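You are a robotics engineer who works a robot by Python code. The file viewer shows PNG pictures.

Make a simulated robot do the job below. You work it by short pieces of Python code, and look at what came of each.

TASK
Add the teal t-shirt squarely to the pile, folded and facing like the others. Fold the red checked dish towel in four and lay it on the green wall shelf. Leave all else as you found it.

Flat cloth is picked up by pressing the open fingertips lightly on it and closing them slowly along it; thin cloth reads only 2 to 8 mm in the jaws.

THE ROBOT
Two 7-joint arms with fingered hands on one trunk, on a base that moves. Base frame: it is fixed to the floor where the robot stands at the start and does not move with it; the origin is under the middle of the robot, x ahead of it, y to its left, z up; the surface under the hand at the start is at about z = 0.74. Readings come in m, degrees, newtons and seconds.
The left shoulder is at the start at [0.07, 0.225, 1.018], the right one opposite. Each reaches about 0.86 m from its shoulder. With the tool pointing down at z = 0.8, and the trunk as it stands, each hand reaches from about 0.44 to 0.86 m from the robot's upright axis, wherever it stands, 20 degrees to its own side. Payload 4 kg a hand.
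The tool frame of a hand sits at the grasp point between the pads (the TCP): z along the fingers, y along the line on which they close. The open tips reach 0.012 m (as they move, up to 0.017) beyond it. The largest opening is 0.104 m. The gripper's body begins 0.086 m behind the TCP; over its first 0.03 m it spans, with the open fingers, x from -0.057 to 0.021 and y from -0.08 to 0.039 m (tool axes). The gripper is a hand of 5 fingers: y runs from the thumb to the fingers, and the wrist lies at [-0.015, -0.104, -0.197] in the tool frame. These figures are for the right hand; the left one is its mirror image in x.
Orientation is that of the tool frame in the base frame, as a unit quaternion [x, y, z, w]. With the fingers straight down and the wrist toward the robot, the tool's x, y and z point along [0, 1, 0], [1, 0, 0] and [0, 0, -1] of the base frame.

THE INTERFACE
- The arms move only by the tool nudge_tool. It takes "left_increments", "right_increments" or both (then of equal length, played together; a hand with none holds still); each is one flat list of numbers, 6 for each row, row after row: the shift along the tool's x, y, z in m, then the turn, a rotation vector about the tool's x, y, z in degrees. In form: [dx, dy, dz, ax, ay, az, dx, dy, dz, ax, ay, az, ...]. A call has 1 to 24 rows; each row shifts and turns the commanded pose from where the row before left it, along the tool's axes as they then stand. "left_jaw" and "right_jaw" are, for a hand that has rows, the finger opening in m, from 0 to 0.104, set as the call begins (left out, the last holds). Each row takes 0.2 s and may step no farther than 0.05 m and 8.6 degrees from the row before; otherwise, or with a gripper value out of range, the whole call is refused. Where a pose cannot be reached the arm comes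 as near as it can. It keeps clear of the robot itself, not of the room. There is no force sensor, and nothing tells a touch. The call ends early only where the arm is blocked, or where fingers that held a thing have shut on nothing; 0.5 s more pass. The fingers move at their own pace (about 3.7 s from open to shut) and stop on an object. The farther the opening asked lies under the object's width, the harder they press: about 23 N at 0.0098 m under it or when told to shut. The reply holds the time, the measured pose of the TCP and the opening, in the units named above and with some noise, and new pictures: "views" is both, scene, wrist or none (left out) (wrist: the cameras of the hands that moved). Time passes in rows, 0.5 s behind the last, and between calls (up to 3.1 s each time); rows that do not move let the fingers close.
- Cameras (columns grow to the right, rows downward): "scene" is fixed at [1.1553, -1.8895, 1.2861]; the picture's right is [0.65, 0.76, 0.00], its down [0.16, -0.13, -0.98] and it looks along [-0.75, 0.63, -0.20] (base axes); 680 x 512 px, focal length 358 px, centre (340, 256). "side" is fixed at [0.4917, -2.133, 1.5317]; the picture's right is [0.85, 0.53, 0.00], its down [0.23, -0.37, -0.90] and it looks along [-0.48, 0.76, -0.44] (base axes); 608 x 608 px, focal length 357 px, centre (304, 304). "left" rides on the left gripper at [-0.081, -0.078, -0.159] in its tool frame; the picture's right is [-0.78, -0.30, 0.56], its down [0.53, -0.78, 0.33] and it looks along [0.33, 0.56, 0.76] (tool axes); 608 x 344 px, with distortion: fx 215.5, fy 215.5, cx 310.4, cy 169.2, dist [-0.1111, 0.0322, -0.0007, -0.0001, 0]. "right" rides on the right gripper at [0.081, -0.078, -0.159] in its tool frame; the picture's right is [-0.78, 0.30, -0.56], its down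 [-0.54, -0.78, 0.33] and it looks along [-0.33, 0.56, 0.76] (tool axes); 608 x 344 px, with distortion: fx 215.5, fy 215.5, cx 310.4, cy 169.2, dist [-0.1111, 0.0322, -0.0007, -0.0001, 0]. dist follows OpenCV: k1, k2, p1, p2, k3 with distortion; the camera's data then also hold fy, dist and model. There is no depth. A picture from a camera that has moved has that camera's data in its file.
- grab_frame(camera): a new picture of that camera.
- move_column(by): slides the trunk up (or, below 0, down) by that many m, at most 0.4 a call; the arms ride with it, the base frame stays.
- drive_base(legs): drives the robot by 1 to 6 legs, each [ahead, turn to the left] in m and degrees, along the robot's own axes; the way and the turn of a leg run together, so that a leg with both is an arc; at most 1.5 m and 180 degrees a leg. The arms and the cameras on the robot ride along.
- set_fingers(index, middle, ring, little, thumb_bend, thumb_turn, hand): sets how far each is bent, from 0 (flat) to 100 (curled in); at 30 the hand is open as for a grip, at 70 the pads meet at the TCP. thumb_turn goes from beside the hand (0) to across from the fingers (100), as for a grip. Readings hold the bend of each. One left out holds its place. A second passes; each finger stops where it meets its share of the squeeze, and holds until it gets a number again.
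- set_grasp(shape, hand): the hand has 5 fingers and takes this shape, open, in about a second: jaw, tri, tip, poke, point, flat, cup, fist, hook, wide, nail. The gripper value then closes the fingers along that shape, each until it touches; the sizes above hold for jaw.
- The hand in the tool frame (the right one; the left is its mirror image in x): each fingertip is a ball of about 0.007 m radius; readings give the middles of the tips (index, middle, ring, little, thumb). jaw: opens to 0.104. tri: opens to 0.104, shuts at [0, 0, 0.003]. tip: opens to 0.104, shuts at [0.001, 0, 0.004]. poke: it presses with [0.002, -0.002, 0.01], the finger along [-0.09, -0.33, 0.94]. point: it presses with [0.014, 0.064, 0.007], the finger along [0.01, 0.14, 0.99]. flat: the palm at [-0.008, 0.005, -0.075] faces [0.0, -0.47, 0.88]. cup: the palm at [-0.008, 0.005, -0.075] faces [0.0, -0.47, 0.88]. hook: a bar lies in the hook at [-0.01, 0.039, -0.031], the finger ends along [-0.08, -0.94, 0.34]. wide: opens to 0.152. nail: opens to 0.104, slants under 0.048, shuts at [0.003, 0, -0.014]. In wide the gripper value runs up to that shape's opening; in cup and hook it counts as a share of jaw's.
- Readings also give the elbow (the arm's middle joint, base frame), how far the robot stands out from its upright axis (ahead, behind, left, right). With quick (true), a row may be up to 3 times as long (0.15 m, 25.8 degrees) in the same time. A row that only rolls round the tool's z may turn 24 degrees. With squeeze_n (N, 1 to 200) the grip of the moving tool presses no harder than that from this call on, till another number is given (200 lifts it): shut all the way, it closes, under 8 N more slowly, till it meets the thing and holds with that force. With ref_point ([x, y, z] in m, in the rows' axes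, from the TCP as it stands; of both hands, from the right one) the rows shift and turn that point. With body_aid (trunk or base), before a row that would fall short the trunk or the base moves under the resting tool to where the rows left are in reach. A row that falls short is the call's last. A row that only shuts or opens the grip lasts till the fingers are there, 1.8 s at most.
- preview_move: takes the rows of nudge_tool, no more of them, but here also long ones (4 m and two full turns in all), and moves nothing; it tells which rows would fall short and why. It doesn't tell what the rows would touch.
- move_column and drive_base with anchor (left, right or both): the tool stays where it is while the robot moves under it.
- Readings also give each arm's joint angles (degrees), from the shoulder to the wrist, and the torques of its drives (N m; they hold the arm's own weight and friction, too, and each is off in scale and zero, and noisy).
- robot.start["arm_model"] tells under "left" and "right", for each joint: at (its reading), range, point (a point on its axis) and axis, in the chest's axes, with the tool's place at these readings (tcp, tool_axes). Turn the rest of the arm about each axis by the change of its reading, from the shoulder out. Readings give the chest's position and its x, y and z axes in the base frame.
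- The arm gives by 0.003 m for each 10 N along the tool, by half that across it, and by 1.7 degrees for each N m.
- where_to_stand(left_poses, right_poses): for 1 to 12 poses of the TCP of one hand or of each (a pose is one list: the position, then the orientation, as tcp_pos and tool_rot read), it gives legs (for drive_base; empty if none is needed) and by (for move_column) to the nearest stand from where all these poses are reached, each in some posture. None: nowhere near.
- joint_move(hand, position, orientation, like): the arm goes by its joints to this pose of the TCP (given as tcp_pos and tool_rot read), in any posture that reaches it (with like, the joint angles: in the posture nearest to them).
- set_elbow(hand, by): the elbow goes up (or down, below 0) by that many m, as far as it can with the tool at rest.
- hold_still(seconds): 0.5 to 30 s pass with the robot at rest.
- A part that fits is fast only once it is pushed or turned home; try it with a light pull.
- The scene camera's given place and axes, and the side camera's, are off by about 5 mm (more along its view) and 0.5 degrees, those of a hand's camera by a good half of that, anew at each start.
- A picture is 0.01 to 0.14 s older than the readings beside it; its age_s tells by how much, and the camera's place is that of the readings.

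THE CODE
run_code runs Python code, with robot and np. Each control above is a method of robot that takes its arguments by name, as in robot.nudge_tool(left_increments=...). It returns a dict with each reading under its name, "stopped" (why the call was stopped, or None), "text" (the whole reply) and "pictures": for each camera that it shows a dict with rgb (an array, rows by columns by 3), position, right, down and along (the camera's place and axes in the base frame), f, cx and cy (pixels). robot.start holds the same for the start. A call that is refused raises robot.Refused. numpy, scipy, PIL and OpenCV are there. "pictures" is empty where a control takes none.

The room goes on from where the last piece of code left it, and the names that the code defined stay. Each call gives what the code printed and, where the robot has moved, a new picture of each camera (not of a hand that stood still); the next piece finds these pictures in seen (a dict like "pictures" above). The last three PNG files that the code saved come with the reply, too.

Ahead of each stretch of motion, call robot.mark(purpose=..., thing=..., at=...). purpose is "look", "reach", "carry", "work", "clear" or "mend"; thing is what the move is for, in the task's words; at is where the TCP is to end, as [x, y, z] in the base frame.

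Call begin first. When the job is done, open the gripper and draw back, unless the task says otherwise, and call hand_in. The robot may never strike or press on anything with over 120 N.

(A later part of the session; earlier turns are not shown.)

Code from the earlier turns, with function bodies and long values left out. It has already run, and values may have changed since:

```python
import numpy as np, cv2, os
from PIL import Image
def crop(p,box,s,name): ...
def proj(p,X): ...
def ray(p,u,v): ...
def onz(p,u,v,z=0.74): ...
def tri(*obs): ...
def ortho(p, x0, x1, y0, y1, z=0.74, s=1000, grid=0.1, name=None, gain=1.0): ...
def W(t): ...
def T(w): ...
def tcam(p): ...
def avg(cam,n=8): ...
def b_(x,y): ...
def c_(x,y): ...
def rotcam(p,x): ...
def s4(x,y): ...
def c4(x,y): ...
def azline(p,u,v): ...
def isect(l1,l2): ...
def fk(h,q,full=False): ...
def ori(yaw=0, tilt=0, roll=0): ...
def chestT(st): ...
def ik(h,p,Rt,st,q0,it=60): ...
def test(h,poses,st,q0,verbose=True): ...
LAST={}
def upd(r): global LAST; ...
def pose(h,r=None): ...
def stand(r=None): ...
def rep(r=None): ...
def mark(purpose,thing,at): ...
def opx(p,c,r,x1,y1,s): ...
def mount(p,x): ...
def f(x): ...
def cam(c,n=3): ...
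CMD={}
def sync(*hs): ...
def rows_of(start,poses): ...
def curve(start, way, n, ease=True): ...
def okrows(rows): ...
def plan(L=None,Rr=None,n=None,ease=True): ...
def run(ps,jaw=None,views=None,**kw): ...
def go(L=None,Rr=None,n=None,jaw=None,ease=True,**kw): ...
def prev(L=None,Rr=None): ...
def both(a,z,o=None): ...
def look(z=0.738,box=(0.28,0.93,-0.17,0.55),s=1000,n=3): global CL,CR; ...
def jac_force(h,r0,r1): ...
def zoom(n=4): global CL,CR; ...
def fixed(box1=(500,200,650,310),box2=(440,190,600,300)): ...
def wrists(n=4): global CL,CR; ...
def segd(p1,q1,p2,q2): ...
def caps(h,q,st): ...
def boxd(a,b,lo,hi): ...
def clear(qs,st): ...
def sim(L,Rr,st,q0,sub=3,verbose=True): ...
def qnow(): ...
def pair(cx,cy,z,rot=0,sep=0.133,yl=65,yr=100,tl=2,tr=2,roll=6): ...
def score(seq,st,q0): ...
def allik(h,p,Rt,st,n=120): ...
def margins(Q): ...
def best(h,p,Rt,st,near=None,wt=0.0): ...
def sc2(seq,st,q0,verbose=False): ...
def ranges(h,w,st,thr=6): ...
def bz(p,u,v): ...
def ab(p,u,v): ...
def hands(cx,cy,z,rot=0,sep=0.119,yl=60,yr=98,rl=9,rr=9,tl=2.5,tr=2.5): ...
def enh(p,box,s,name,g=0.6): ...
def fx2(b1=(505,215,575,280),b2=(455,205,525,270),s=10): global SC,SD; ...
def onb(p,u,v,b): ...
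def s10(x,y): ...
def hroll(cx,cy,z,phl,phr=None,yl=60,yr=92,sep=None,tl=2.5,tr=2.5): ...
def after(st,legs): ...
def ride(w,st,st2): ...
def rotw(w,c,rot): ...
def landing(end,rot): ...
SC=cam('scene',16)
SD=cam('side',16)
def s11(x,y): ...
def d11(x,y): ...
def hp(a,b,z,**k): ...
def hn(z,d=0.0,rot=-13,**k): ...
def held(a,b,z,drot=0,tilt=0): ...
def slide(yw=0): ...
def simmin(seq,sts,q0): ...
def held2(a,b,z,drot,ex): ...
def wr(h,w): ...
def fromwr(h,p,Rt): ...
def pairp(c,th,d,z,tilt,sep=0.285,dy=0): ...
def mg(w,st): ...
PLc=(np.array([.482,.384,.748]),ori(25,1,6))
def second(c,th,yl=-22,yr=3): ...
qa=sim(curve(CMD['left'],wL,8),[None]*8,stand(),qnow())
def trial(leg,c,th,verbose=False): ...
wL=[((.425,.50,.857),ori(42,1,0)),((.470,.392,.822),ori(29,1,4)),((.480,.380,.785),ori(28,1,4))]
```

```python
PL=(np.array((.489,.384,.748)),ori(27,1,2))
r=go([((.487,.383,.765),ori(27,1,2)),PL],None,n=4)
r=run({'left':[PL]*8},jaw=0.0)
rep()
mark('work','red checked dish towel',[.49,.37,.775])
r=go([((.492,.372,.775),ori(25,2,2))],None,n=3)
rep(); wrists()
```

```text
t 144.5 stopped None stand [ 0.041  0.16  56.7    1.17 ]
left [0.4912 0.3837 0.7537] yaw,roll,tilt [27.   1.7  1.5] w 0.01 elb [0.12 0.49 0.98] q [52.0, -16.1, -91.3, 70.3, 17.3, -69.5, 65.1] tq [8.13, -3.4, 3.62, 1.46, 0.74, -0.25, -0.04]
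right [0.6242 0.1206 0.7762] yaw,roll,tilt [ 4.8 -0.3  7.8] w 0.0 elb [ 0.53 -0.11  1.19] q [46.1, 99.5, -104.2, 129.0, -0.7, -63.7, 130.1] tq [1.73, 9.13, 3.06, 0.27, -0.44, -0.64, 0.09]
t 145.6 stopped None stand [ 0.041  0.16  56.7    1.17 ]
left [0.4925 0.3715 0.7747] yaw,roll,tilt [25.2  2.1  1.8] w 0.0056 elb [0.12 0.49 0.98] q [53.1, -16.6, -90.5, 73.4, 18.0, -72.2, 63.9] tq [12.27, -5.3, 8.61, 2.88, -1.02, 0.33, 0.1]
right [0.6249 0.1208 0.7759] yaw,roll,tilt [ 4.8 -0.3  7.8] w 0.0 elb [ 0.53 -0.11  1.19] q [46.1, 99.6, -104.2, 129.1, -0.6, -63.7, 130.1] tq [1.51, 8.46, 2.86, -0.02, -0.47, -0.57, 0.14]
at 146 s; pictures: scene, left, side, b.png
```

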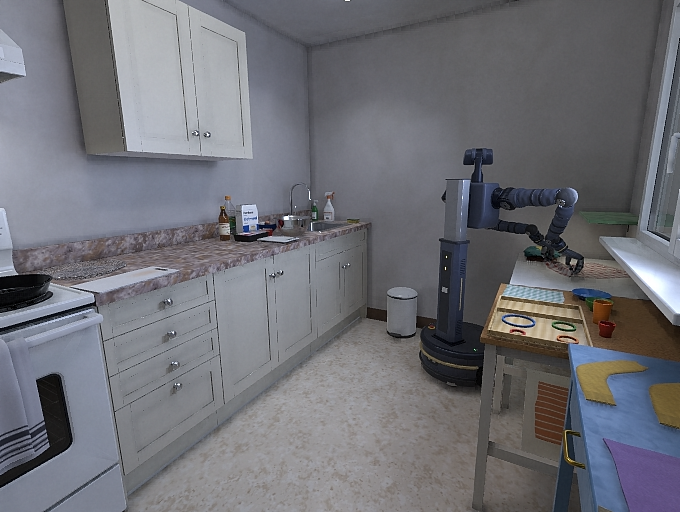

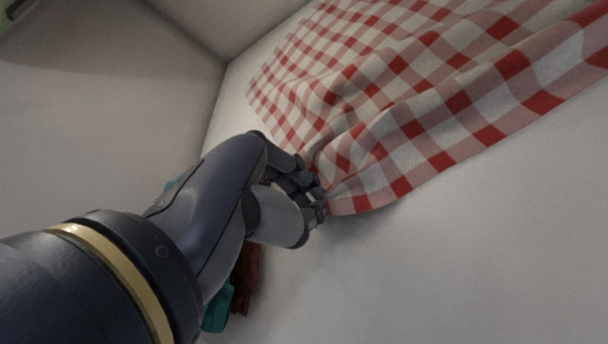

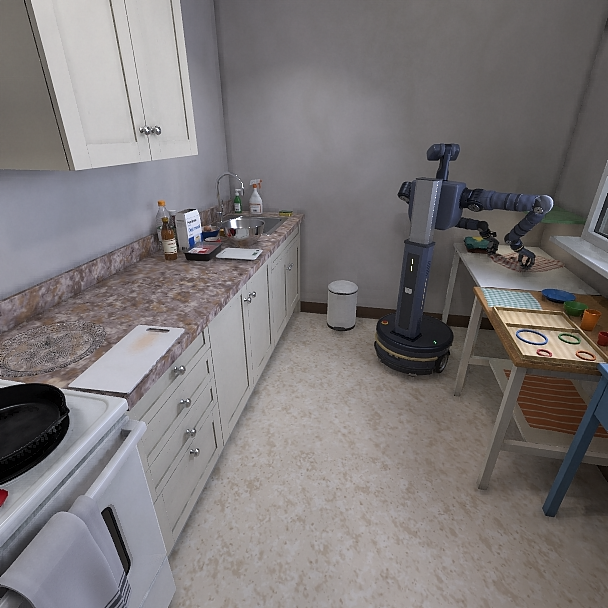

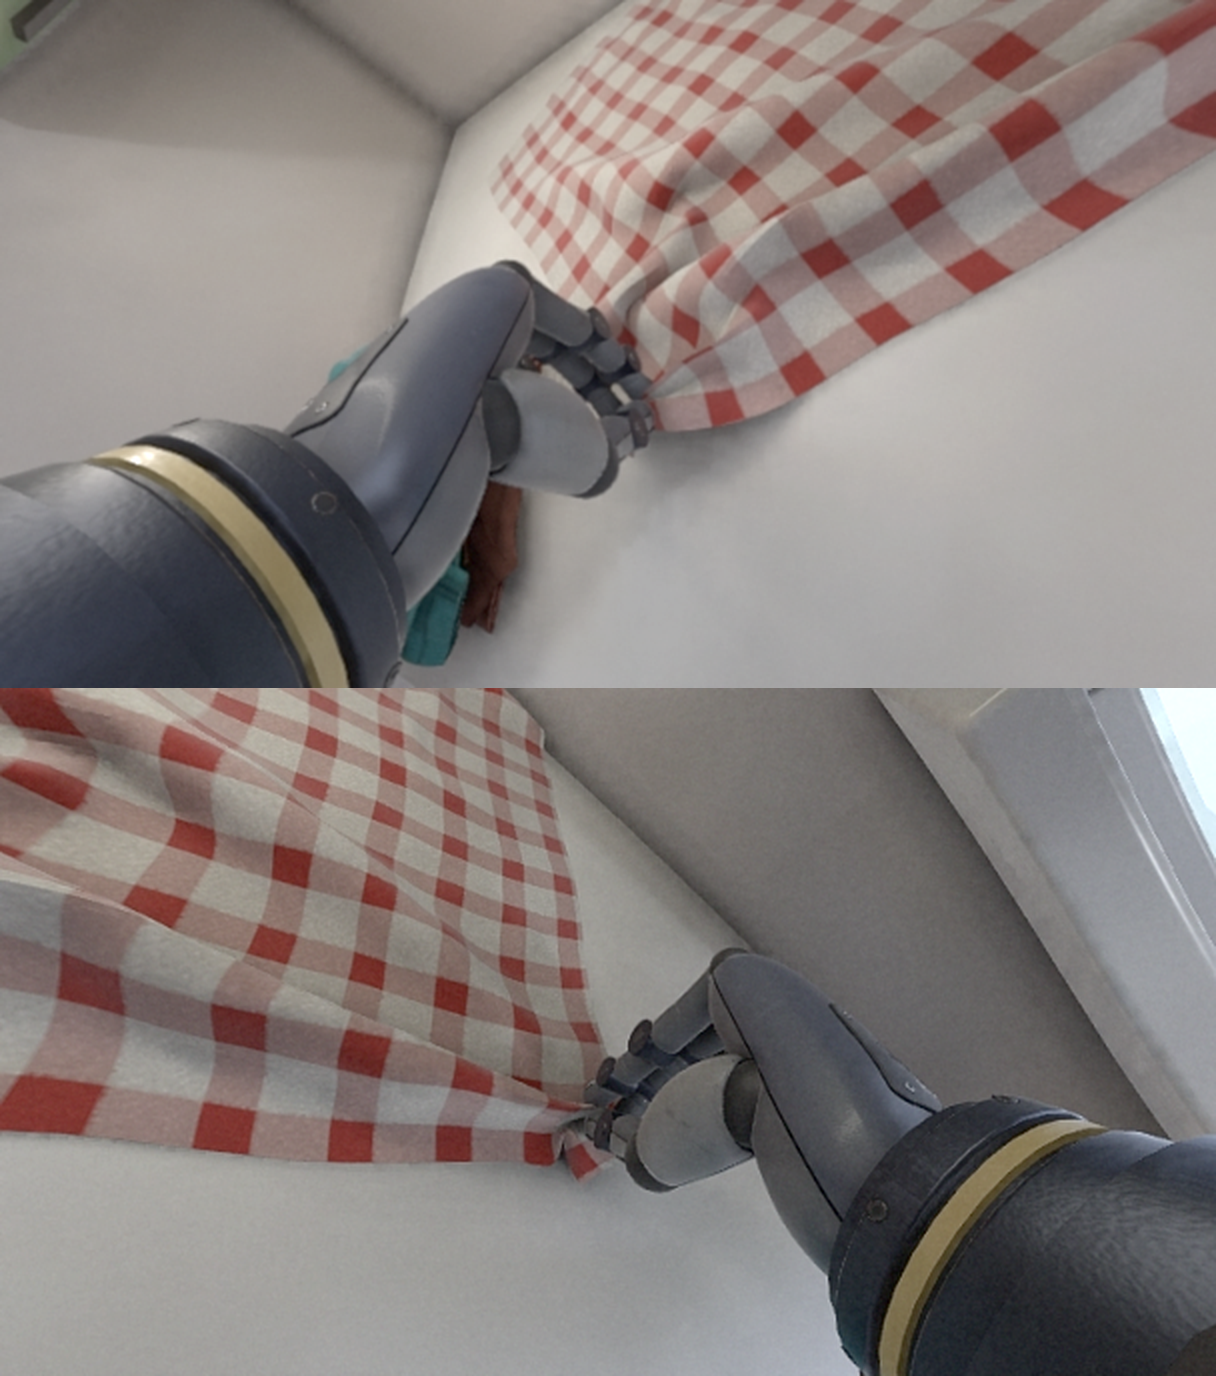

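```python
mark('work','red checked dish towel',[.492,.372,.775])
r=upd(robot.drive_base(legs=[[-0.19,-34]],anchor='both'));sync()
print(r['text'][:300]);rep();wrists();print(clear(qnow(),stand()))
```

```text
time_s: 151.1
left_tcp_pos: [0.3177, 0.5249, 0.7746]
left_tool_rot: [0.369, 0.929, 0.022, -0.008]
left_width: 0.0033
left_shape: jaw
left_bend: [64.0, 68.0, 71.0, 71.0, 70.0, 100.0]
left_fingertips: [[-0.0015, 0.0123, 0.0056], [0.0103, 0.009, 0.0046], [0.0277, 0.0032, 0.0007], [0.043, 0.0059, -0.011
t 151.1 stopped None stand [-0.105  0.037 23.7    1.169]
left [0.4847 0.3762 0.7746] yaw,roll,tilt [25.7  1.8  2. ] w 0.0033 elb [0.1  0.45 1.01] q [59.7, 16.3, -75.2, 67.7, 26.5, -63.0, 61.0] tq [16.75, -0.33, 8.54, 2.36, -1.05, 0.46, 0.15]
right [0.6213 0.1261 0.7753] yaw,roll,tilt [ 5.6 -0.1  7.9] w 0.0 elb [ 0.36 -0.16  1.06] q [68.6, 29.4, -92.8, 70.0, 28.8, -56.8, 83.1] tq [18.4, 1.71, 5.63, -0.34, -0.6, 0.14, 0.13]
((np.float64(0.085), 'rhand-sill'), (np.float64(0.049), 'cam-cam'))
at 151 s; pictures: scene, right, left, side, b.png
```

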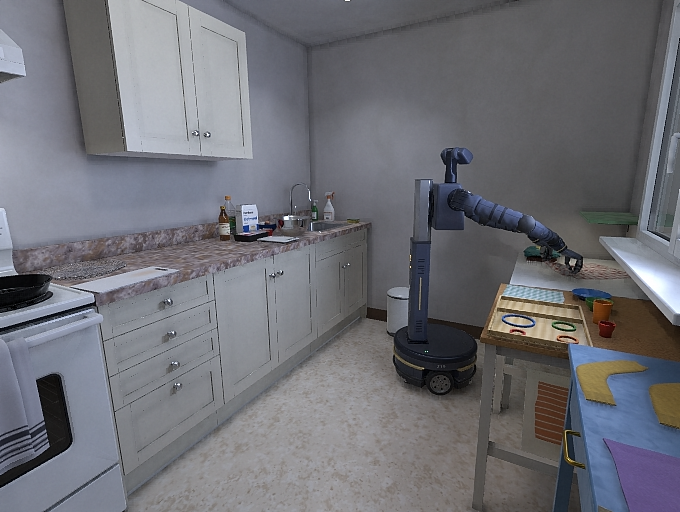

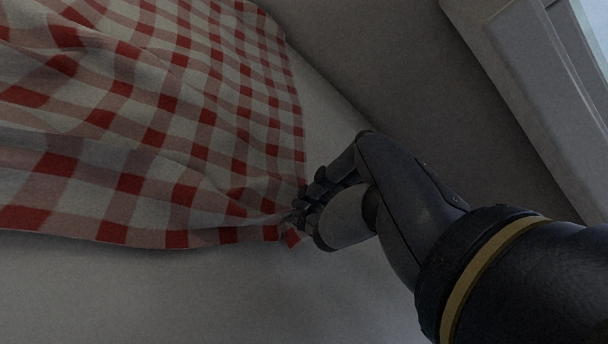

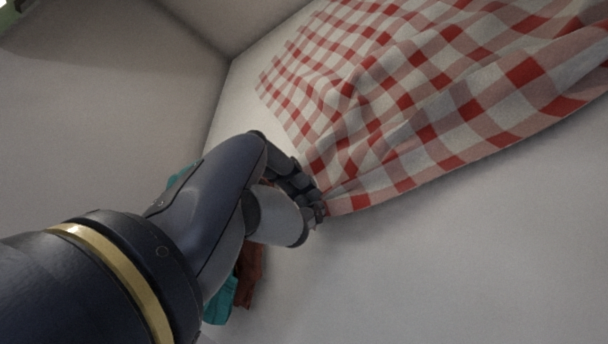

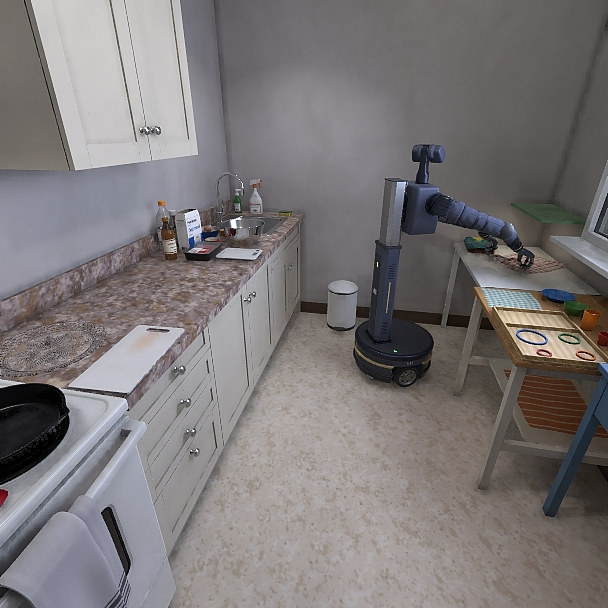

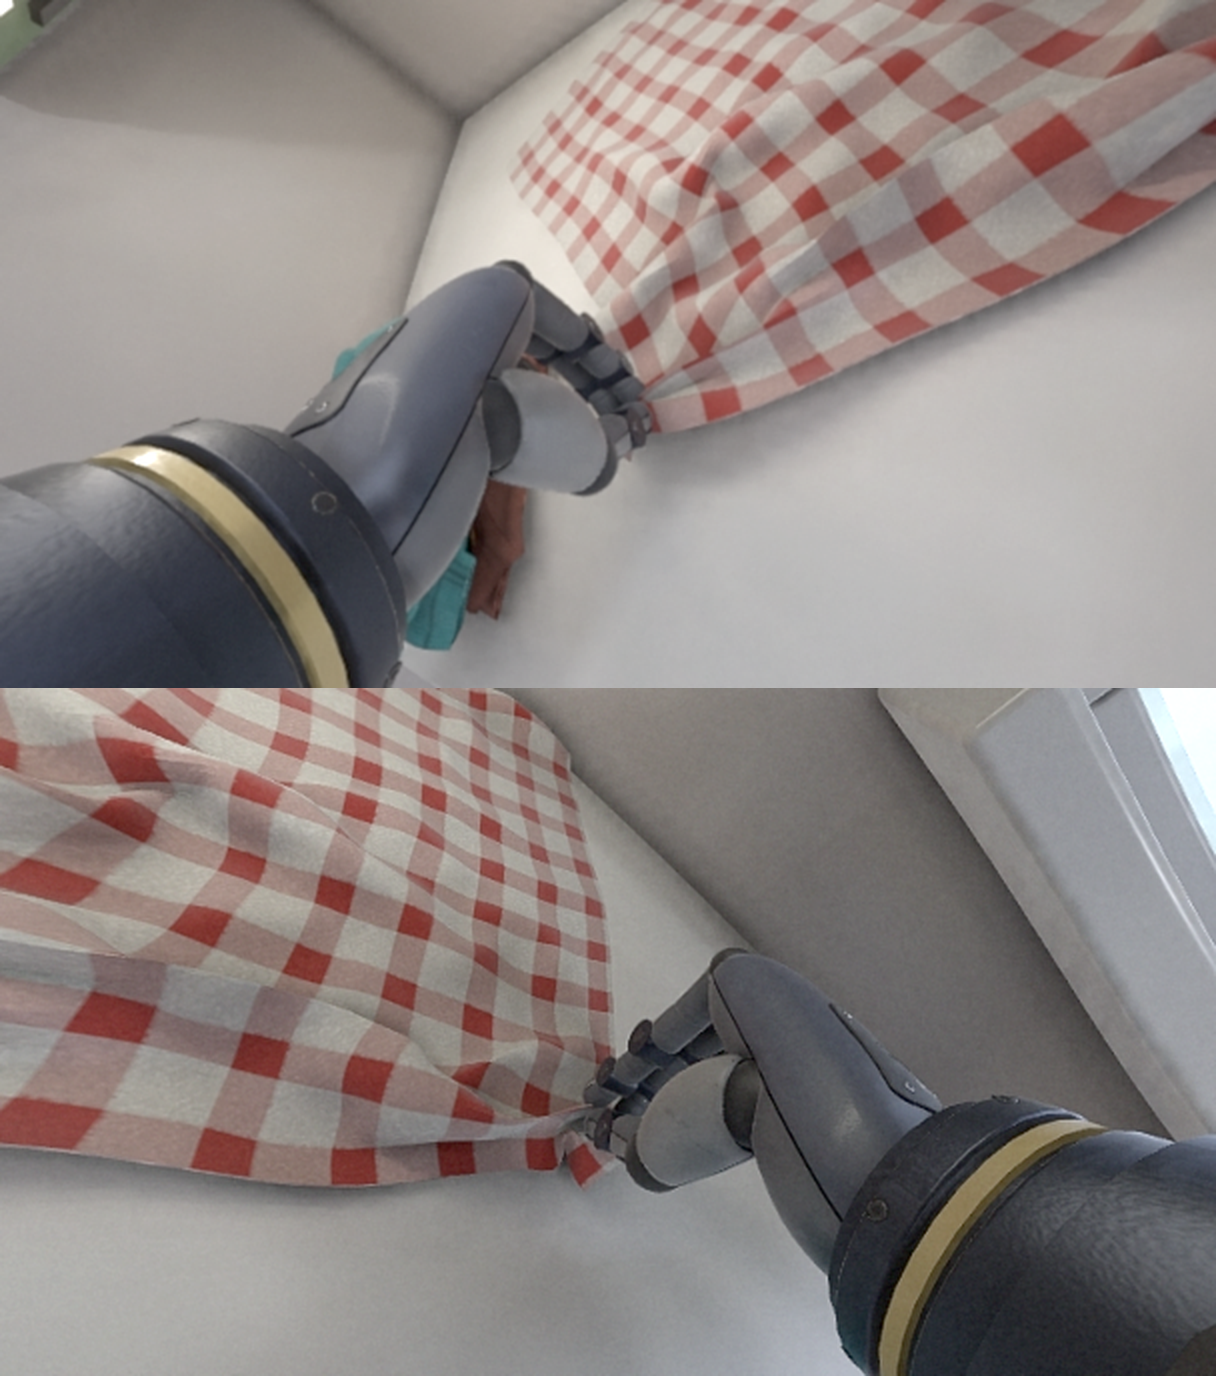

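```python
SEP=0.292
way=[pairp((0.485,0.195),7,0,0.805,5,SEP),pairp((0.42,0.19),1,0,0.93,3,SEP,3),pairp((0.39,0.19),0,0,1.12,0,SEP,3)]
ps=plan([w[0] for w in way],[w[1] for w in way],n=18)
print([round(float(np.linalg.norm(a[0]-b[0])),3) for a,b in zip(ps['left'],ps['right'])])
qh=sim(ps['left'][::2]+[ps['left'][-1]],ps['right'][::2]+[ps['right'][-1]],stand(),qnow());print(qh)
prev(ps['left'],ps['right'])
```

```text
[0.283, 0.282, 0.283, 0.285, 0.29, 0.292, 0.293, 0.293, 0.293, 0.293, 0.293, 0.293, 0.292, 0.292, 0.292, 0.292, 0.292, 0.292]
   l e0.000/0 m40(j2) el[0.09 0.46 1.01] | r e0.000/0 m54(j3) el[ 0.36 -0.18  1.06] |  ((np.float64(0.098), 'rhand-sill'), (np.float64(0.052), 'cam-cam'))
   l e0.000/0 m43(j2) el[0.08 0.47 1.01] | r e0.000/0 m52(j6) el[ 0.35 -0.23  1.07] |  ((np.float64(0.105), 'rwrist-table'), (np.float64(0.062), 'cam-cam'))
   l e0.000/0 m47(j2) el[0.07 0.49 1.02] | r e0.000/0 m42(j4) el[ 0.34 -0.26  1.08] |  ((np.float64(0.12), 'rwrist-table'), (np.float64(0.084), 'cam-cam'))
   l e0.000/0 m51(j2) el[0.06 0.51 1.04] | r e0.000/0 m31(j4) el[ 0.34 -0.28  1.09] |  ((np.float64(0.147), 'rwrist-table'), (np.float64(0.093), 'cam-cam'))
   l e0.000/0 m46(j4) el[0.05 0.53 1.07] | r e0.000/0 m20(j4) el[ 0.34 -0.29  1.11] |  ((np.float64(0.163), 'lupper-wall'), (np.float64(0.097), 'cam-cam'))
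   l e0.000/0 m43(j4) el[0.05 0.54 1.1 ] | r e0.000/0 m14(j4) el[ 0.35 -0.29  1.16] |  ((np.float64(0.153), 'lupper-wall'), (np.float64(0.097), 'cam-cam'))
   l e0.000/0 m38(j6) el[0.06 0.54 1.12] | r e0.000/0 m12(j4) el[ 0.34 -0.28  1.23] |  ((np.float64(0.15), 'lupper-wall'), (np.float64(0.096), 'cam-cam'))
   l e0.000/0 m33(j6) el[0.06 0.54 1.15] | r e0.000/0 m13(j4) el[ 0.33 -0.28  1.28] |  ((np.float64(0.151), 'lupper-wall'), (np.float64(0.095), 'cam-cam'))
   l e0.000/0 m29(j6) el[0.07 0.53 1.17] | r e0.000/0 m16(j4) el[ 0.31 -0.29  1.32] |  ((np.float64(0.155), 'lupper-wall'), (np.float64(0.095), 'cam-cam'))
   l e0.000/0 m29(j6) el[0.07 0.53 1.18] | r e0.000/0 m18(j4) el[ 0.3  -0.29  1.33] |  ((np.float64(0.156), 'lupper-wall'), (np.float64(0.094), 'cam-cam'))
{'left': array([ 90.3843,  31.7308, -63.8627,  97.6939,  71.2118, -86.4421,
        35.6095]), 'right': array([ 136.0342,   47.9791, -111.0454,  126.4701,   85.5141,  -87.3195,
         94.582 ])}
every row is in reach
at 151 s; pictures: scene, side
```

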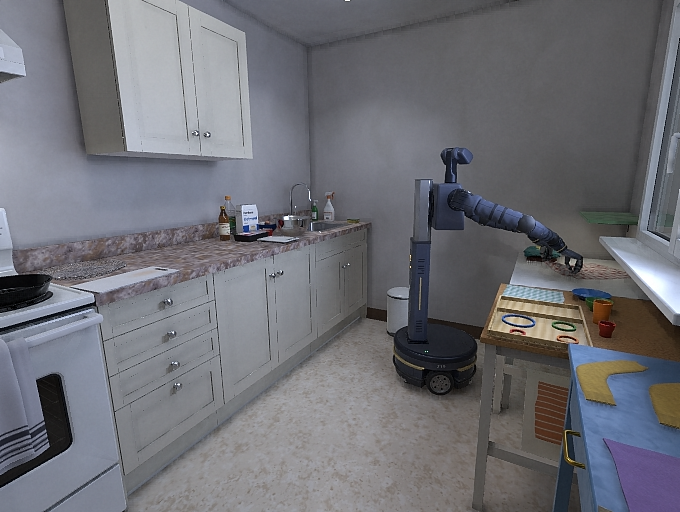

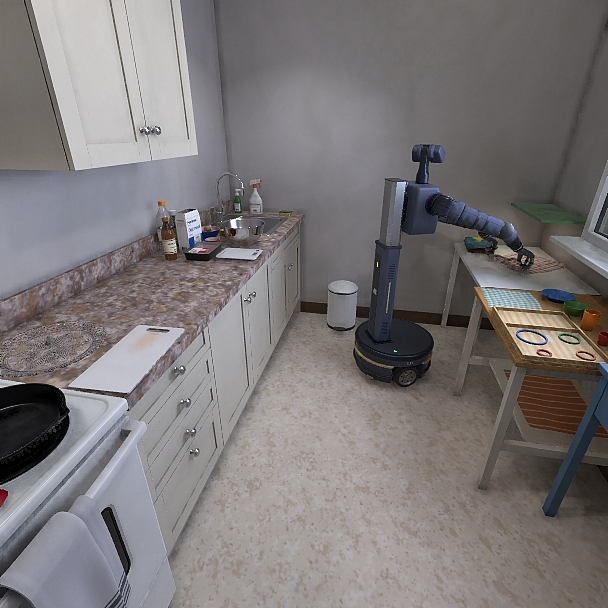

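```python
way=[pairp((0.485,0.185),7,0,0.805,5,SEP),pairp((0.425,0.18),1,0,0.93,3,SEP,3),pairp((0.39,0.185),0,0,1.13,0,SEP,3)]
mark('work','red checked dish towel',[.39,.185,1.13])
r=go([w[0] for w in way],[w[1] for w in way],n=20)
rep();wrists();fx2((490,150,620,290),(440,145,570,285),5)
```

```text
t 156.0 stopped None stand [-0.105  0.037 23.8    1.168]
left [0.3894 0.3304 1.1299] yaw,roll,tilt [-2.9 -0.1 -0.1] w 0.003 elb [0.08 0.53 1.18] q [90.7, 30.2, -62.1, 97.0, 71.0, -88.6, 35.9] tq [15.51, 0.17, 10.18, -0.21, -0.84, 0.7, 0.17]
right [0.39   0.0385 1.1304] yaw,roll,tilt [ 3.  -0.1 -0.1] w 0.0 elb [ 0.33 -0.28  1.26] q [114.4, 50.9, -84.1, 125.8, 79.8, -103.7, 90.7] tq [11.53, -1.33, 5.35, -3.79, -0.67, -0.08, 0.09]
at 157 s; pictures: scene, right, left, side, b.png, c.png
```

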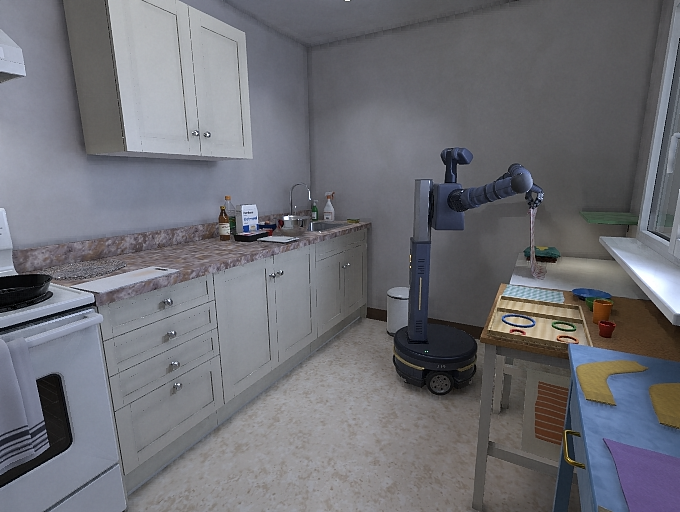

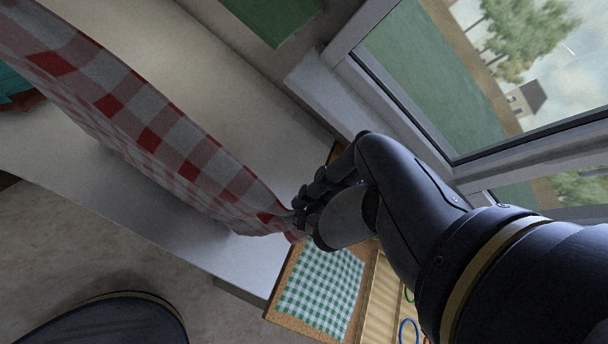

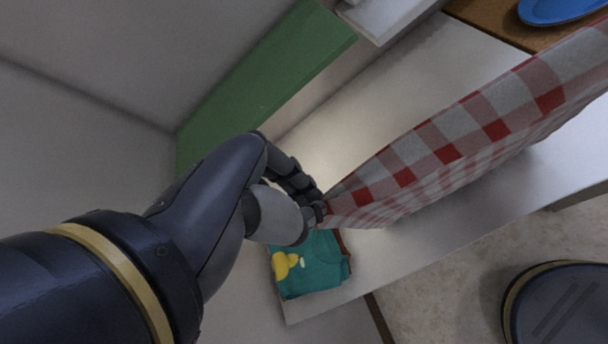

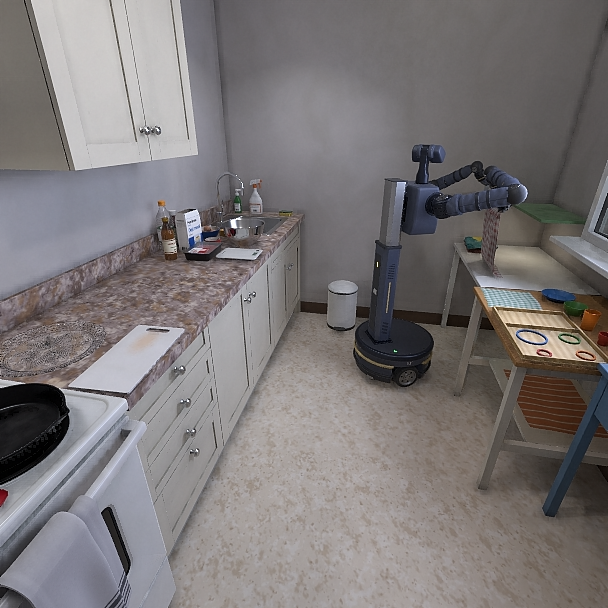

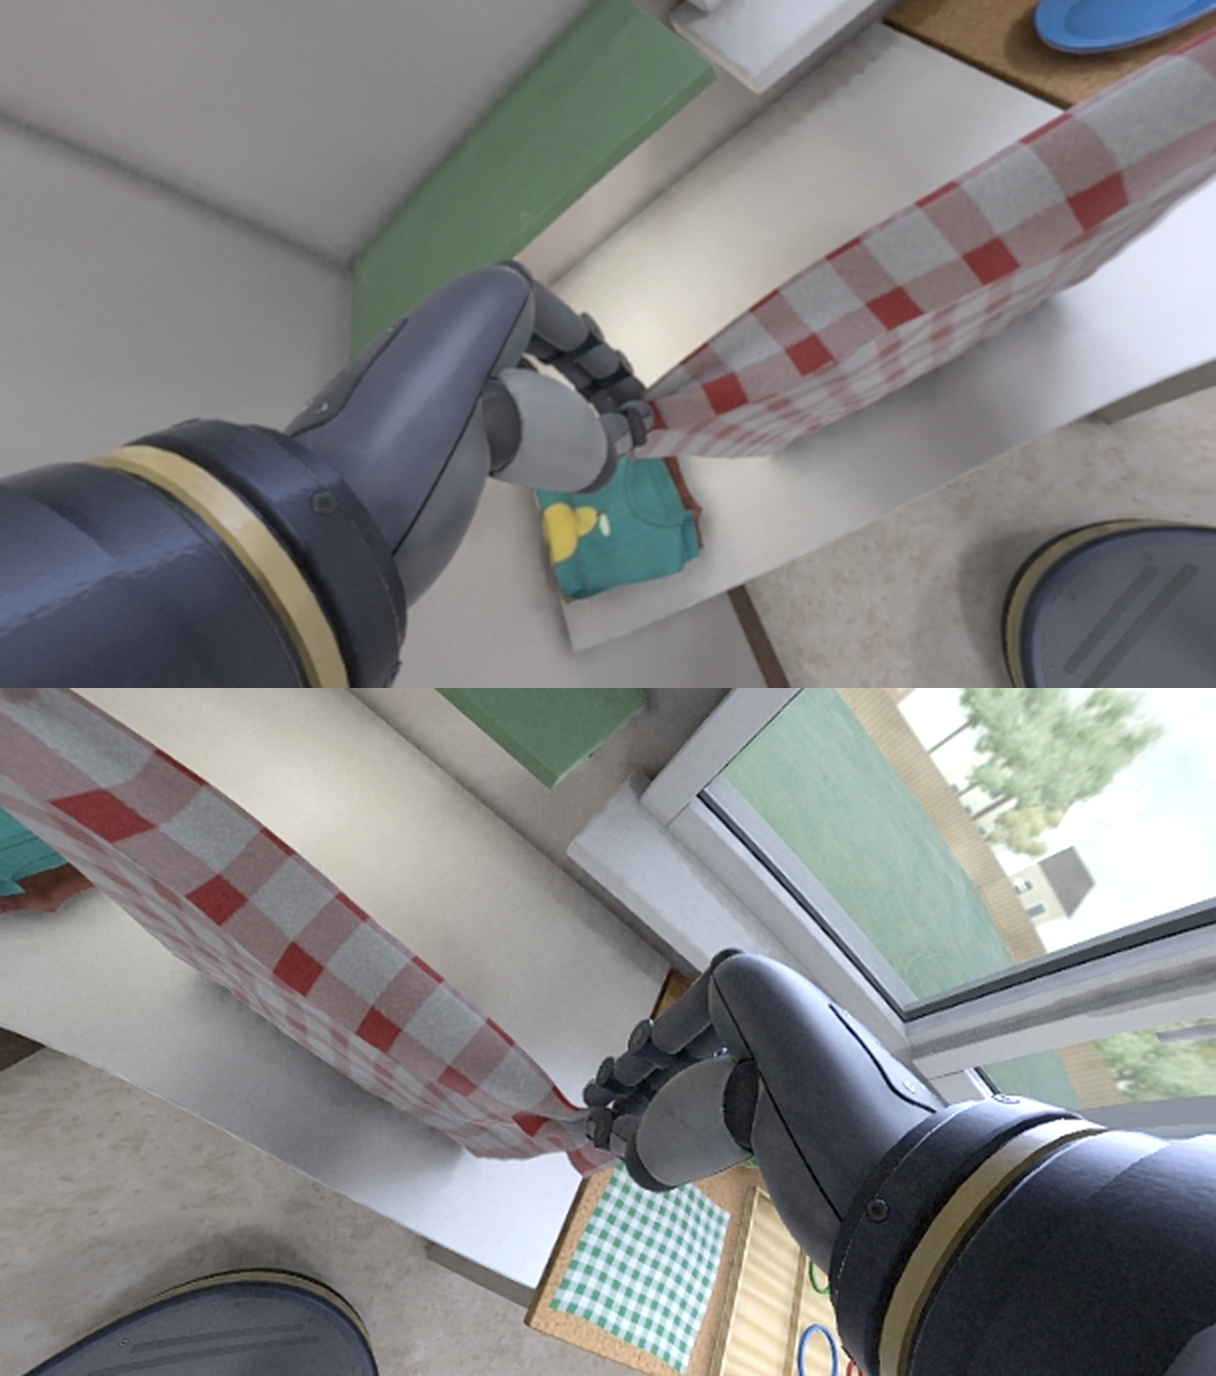

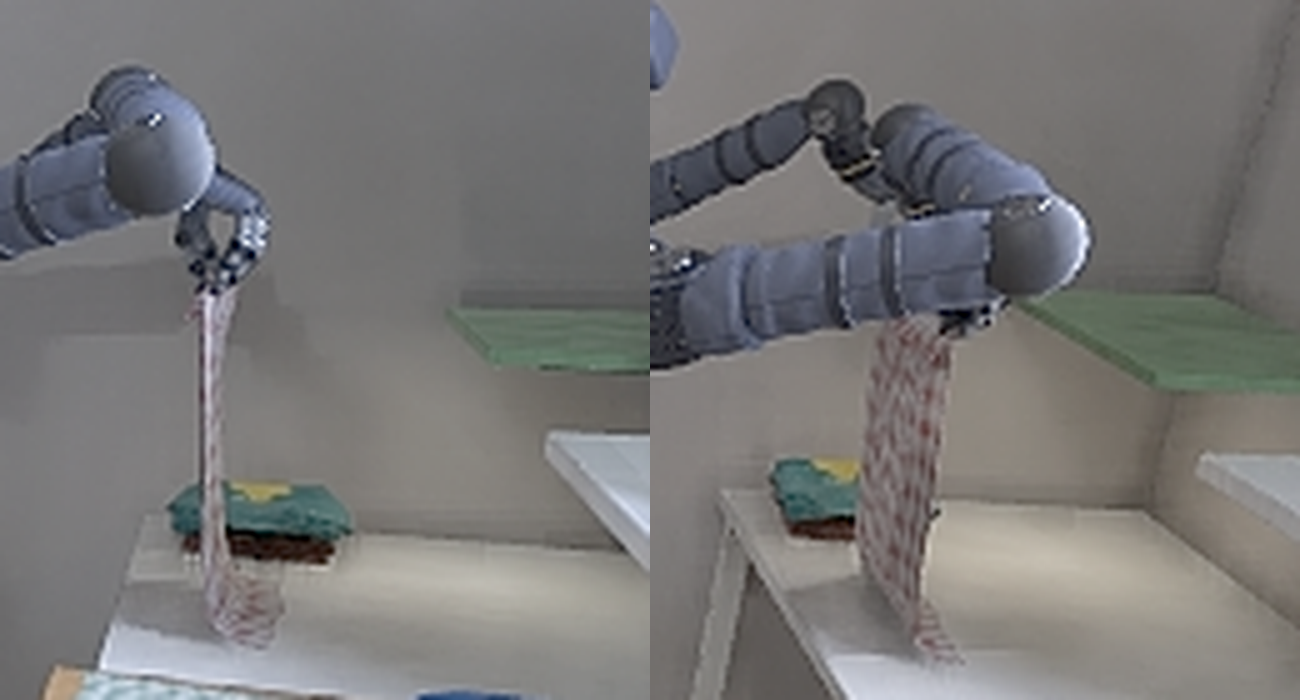

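```python
enh(SC,(520,195,560,285),12,'a.png',0.7)
for u,v in((544,279),(546.5,270),(533,276),(531,265)):print(u,v,onz(SC,u,v,0.742).round(3))
for u,v in((440+(960-650)/5,145+662/5),(440+(920-650)/5,145+655/5),(440+(862-650)/5,145+575/5)):print(onz(SD,u,v,0.742).round(3))
o=[ortho(p,0.30,0.62,-0.05,0.45,z=0.742,s=1300,gain=1.1) for p in(SC,SD)]
Image.fromarray(np.hstack(o)).save('c.png')
```

```text
544 279 [ 0.48  -0.008  0.742]
546.5 270 [0.495 0.219 0.742]
533 276 [0.426 0.034 0.742]
531 265 [0.412 0.319 0.742]
[ 0.472 -0.005  0.742]
[0.432 0.01  0.742]
[0.437 0.31  0.742]
at 157 s; pictures: a.png, c.png
```

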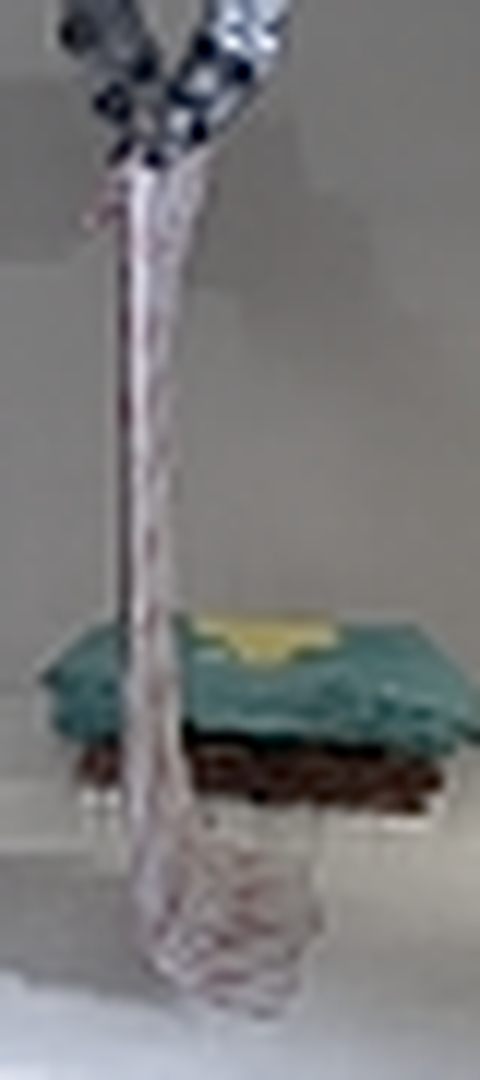

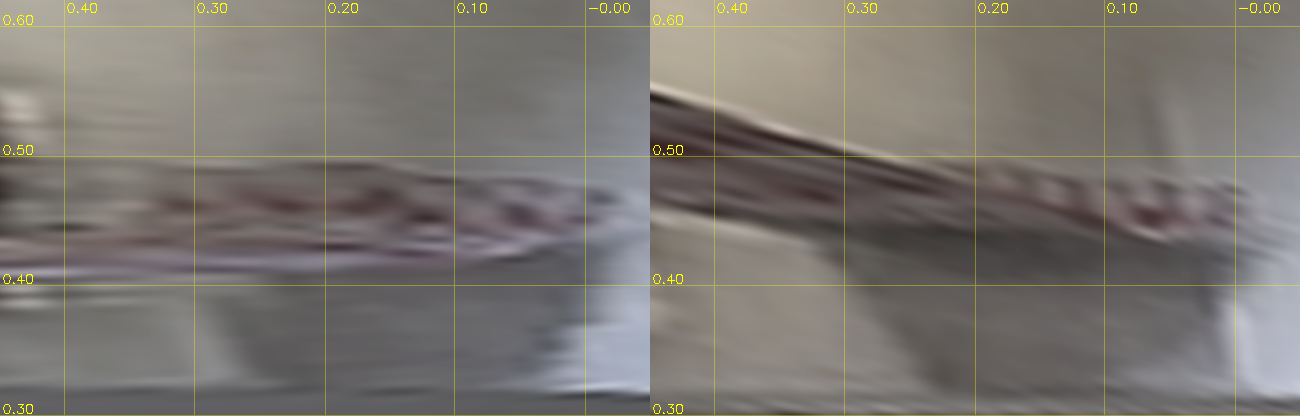

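```python
bc=0.185
def pp(a,z,t,dy=3): return pairp((a,bc),0,0,z,t,SEP,dy)
up=[pp(0.362,1.218,0)]
dn=[pp(0.385,1.185,0),pp(0.44,1.135,5),pp(0.52,1.055,14),pp(0.592,0.98,22),pp(0.594,0.945,20)]
p1=plan([w[0] for w in up],[w[1] for w in up],n=6)
pl=curve(up[-1][0],[w[0] for w in dn],16);pr=curve(up[-1][1],[w[1] for w in dn],16)
qh=sim(p1['left'][1::2]+pl,p1['right'][1::2]+pr,stand(),qnow());print(qh)
prev(p1['left']+pl,p1['right']+pr)
```

```text
l e0.000/0 m28(j6) el[0.07 0.53 1.21] | r e0.000/0 m20(j4) el[ 0.29 -0.29  1.34] |  ((np.float64(0.158), 'lupper-wall'), (np.float64(0.094), 'cam-cam'))
   l e0.000/0 m28(j6) el[0.06 0.53 1.25] | r e0.000/0 m23(j4) el[ 0.27 -0.29  1.36] |  ((np.float64(0.158), 'lupper-wall'), (np.float64(0.094), 'cam-cam'))
   l e0.000/0 m28(j6) el[0.05 0.53 1.27] | r e0.000/0 m20(j6) el[ 0.26 -0.29  1.37] |  ((np.float64(0.16), 'lupper-wall'), (np.float64(0.094), 'cam-cam'))
   l e0.000/0 m29(j6) el[0.05 0.53 1.26] | r e0.000/0 m22(j6) el[ 0.27 -0.29  1.37] |  ((np.float64(0.16), 'lupper-wall'), (np.float64(0.094), 'cam-cam'))
   l e0.000/0 m31(j6) el[0.06 0.53 1.26] | r e0.000/0 m23(j6) el[ 0.27 -0.29  1.36] |  ((np.float64(0.161), 'lupper-wall'), (np.float64(0.094), 'cam-cam'))
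   l e0.000/0 m34(j6) el[0.06 0.53 1.25] | r e0.000/0 m23(j4) el[ 0.28 -0.29  1.35] |  ((np.float64(0.162), 'lupper-wall'), (np.float64(0.095), 'cam-cam'))
   l e0.000/0 m37(j6) el[0.07 0.53 1.24] | r e0.000/0 m23(j4) el[ 0.29 -0.29  1.34] |  ((np.float64(0.164), 'lupper-wall'), (np.float64(0.095), 'cam-cam'))
   l e0.000/0 m40(j6) el[0.07 0.52 1.23] | r e0.000/0 m23(j4) el[ 0.3  -0.29  1.33] |  ((np.float64(0.167), 'lupper-wall'), (np.float64(0.096), 'cam-cam'))
   l e0.000/0 m44(j6) el[0.08 0.52 1.22] | r e0.000/0 m23(j4) el[ 0.31 -0.29  1.31] |  ((np.float64(0.17), 'lupper-wall'), (np.float64(0.096), 'cam-cam'))
   l e0.000/0 m48(j6) el[0.09 0.52 1.21] | r e0.000/0 m23(j4) el[ 0.31 -0.29  1.3 ] |  ((np.float64(0.166), 'lhand-shelf'), (np.float64(0.097), 'cam-cam'))
   l e0.000/0 m50(j2) el[0.09 0.51 1.19] | r e0.000/0 m24(j4) el[ 0.32 -0.29  1.28] |  ((np.float64(0.141), 'lhand-shelf'), (np.float64(0.097), 'cam-cam'))
   l e0.000/0 m48(j2) el[0.1  0.51 1.18] | r e0.000/0 m25(j4) el[ 0.33 -0.29  1.26] |  ((np.float64(0.117), 'lhand-shelf'), (np.float64(0.098), 'cam-cam'))
   l e0.000/0 m46(j2) el[0.11 0.5  1.17] | r e0.000/0 m26(j4) el[ 0.33 -0.29  1.25] |  ((np.float64(0.094), 'lhand-shelf'), (np.float64(0.098), 'cam-cam'))
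   l e0.000/0 m44(j2) el[0.12 0.49 1.16] | r e0.000/0 m29(j4) el[ 0.34 -0.29  1.23] |  ((np.float64(0.069), 'lhand-shelf'), (np.float64(0.099), 'cam-cam'))
   l e0.000/0 m41(j2) el[0.13 0.48 1.15] | r e0.000/0 m32(j4) el[ 0.34 -0.28  1.22] |  ((np.float64(0.049), 'lhand-shelf'), (np.float64(0.099), 'cam-cam'))
   l e0.000/0 m39(j2) el[0.13 0.47 1.13] | r e0.000/0 m35(j4) el[ 0.35 -0.28  1.21] |  ((np.float64(0.036), 'lhand-shelf'), (np.float64(0.1), 'cam-cam'))
   l e0.000/0 m39(j2) el[0.13 0.46 1.12] | r e0.000/0 m36(j4) el[ 0.35 -0.28  1.2 ] |  ((np.float64(0.034), 'lhand-shelf'), (np.float64(0.1), 'cam-cam'))
   l e0.000/0 m38(j2) el[0.13 0.46 1.12] | r e0.000/0 m37(j3) el[ 0.35 -0.27  1.19] |  ((np.float64(0.037), 'lhand-shelf'), (np.float64(0.1), 'cam-cam'))
   l e0.000/0 m37(j2) el[0.14 0.46 1.11] | r e0.000/0 m37(j3) el[ 0.35 -0.27  1.18] |  ((np.float64(0.041), 'lhand-shelf'), (np.float64(0.1), 'cam-cam'))
{'left': array([ 79.4337,  14.0876, -84.3186,  60.8782,  50.697 , -35.7983,
        35.1225]), 'right': array([  95.4535,   50.5115, -110.3384,  106.0753,   28.6088,  -69.5223,
         96.7508])}
every row is in reach
at 157 s; pictures: scene, side
```

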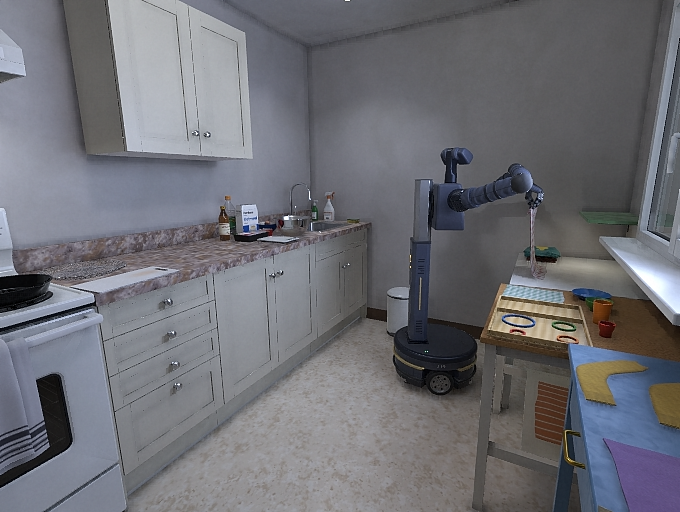

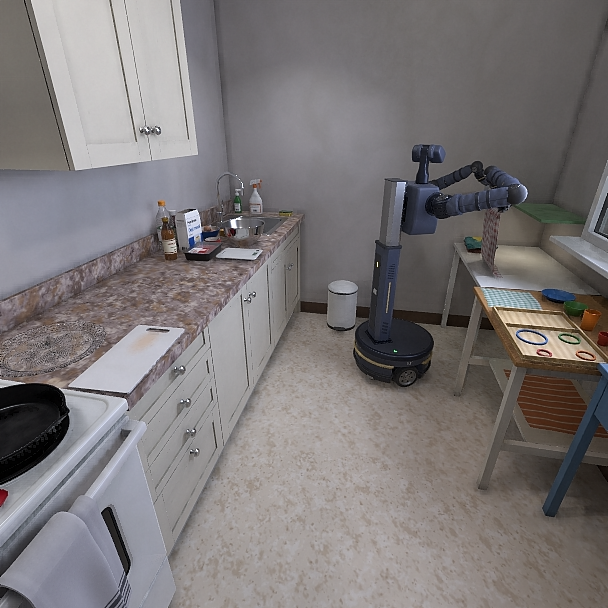

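```python
mark('work','red checked dish towel',[.362,.185,1.218])
r=run(p1)
rep();fx2((490,150,620,290),(440,145,570,285),5)
enh(SC,(515,180,560,285),10,'a.png',0.7)
im=Image.open('a.png');from PIL import ImageDraw
d=ImageDraw.Draw(im)
for P_ in[(0.362,0.02,0.74),(0.362,0.35,0.74),(0.362,0.02,0.76),(0.362,0.35,0.76)]:
    u,v=proj(SC,np.array(P_));x=(u+.5-515)*10;y=(v+.5-180)*10;d.line([x-40,y,x-15,y],fill=(255,255,0));d.line([x+15,y,x+40,y],fill=(255,255,0))
im.save('a.png')
```

```text
t 158.1 stopped None stand [-0.105  0.037 23.8    1.169]
left [0.3612 0.3302 1.2189] yaw,roll,tilt [-2.9 -0.1 -0.1] w 0.003 elb [0.08 0.52 1.23] q [99.9, 28.9, -57.7, 93.3, 78.0, -97.1, 35.1] tq [14.7, 0.0, 8.93, -0.75, -0.84, 0.79, 0.15]
right [0.3614 0.0378 1.2187] yaw,roll,tilt [ 3.  -0.1 -0.1] w 0.0 elb [ 0.29 -0.28  1.34] q [135.4, 47.0, -91.6, 118.8, 95.1, -103.4, 88.1] tq [10.5, -2.67, 4.45, -5.13, -0.54, -0.12, 0.03]
at 159 s; pictures: scene, right, left, side, c.png, a.png
```

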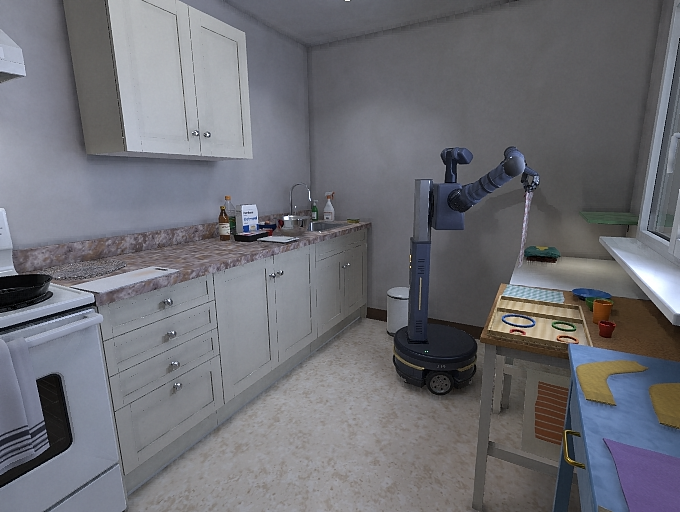

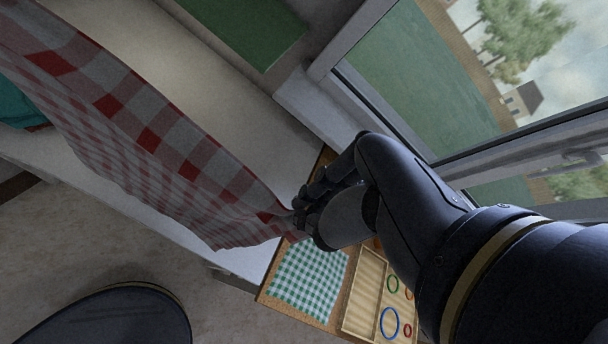

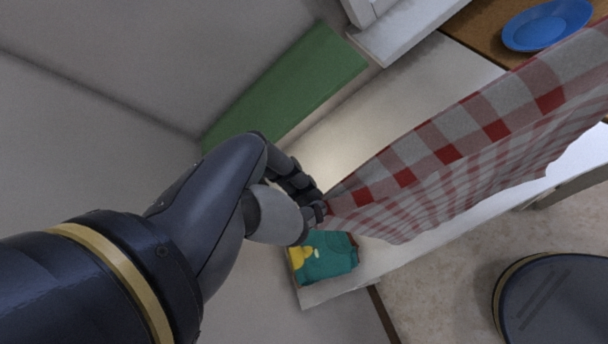

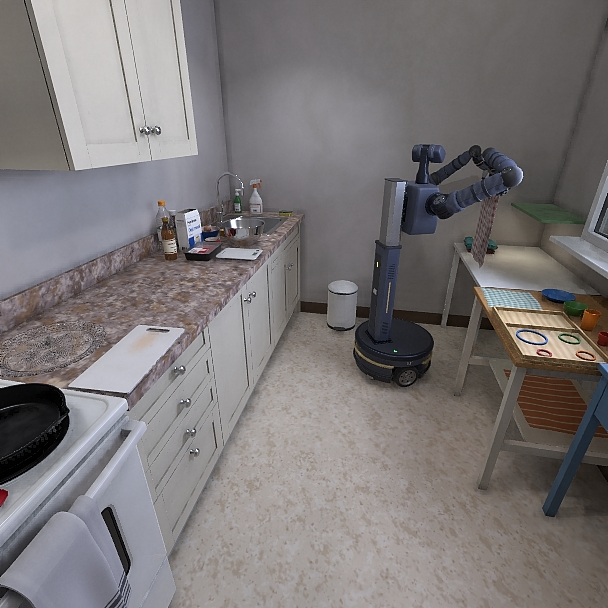

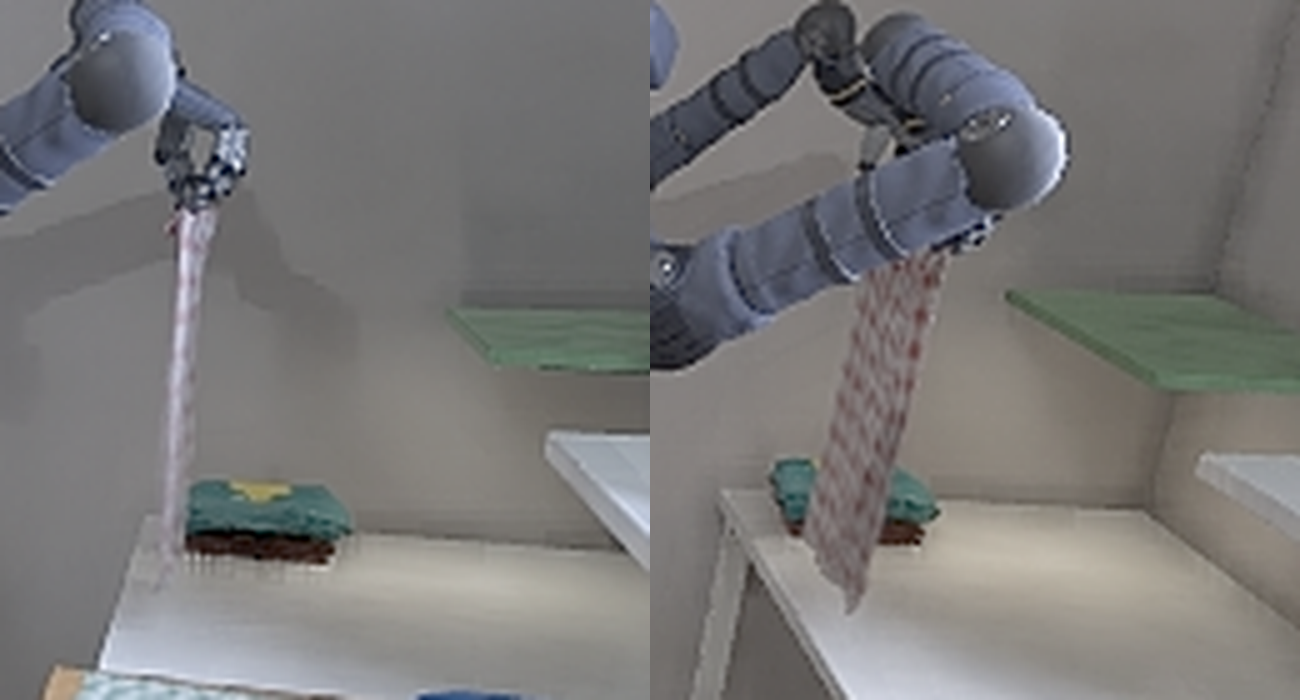

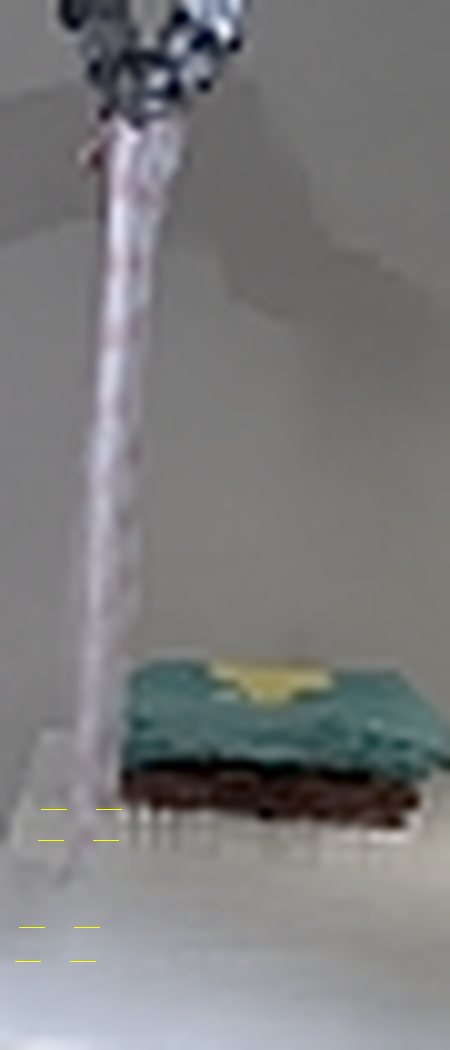

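```python
wrists();fx2((490,150,620,290),(440,145,570,285),5)
print(LAST['time_s'])
```

```text
158.1
at 161 s; pictures: b.png, c.png
```

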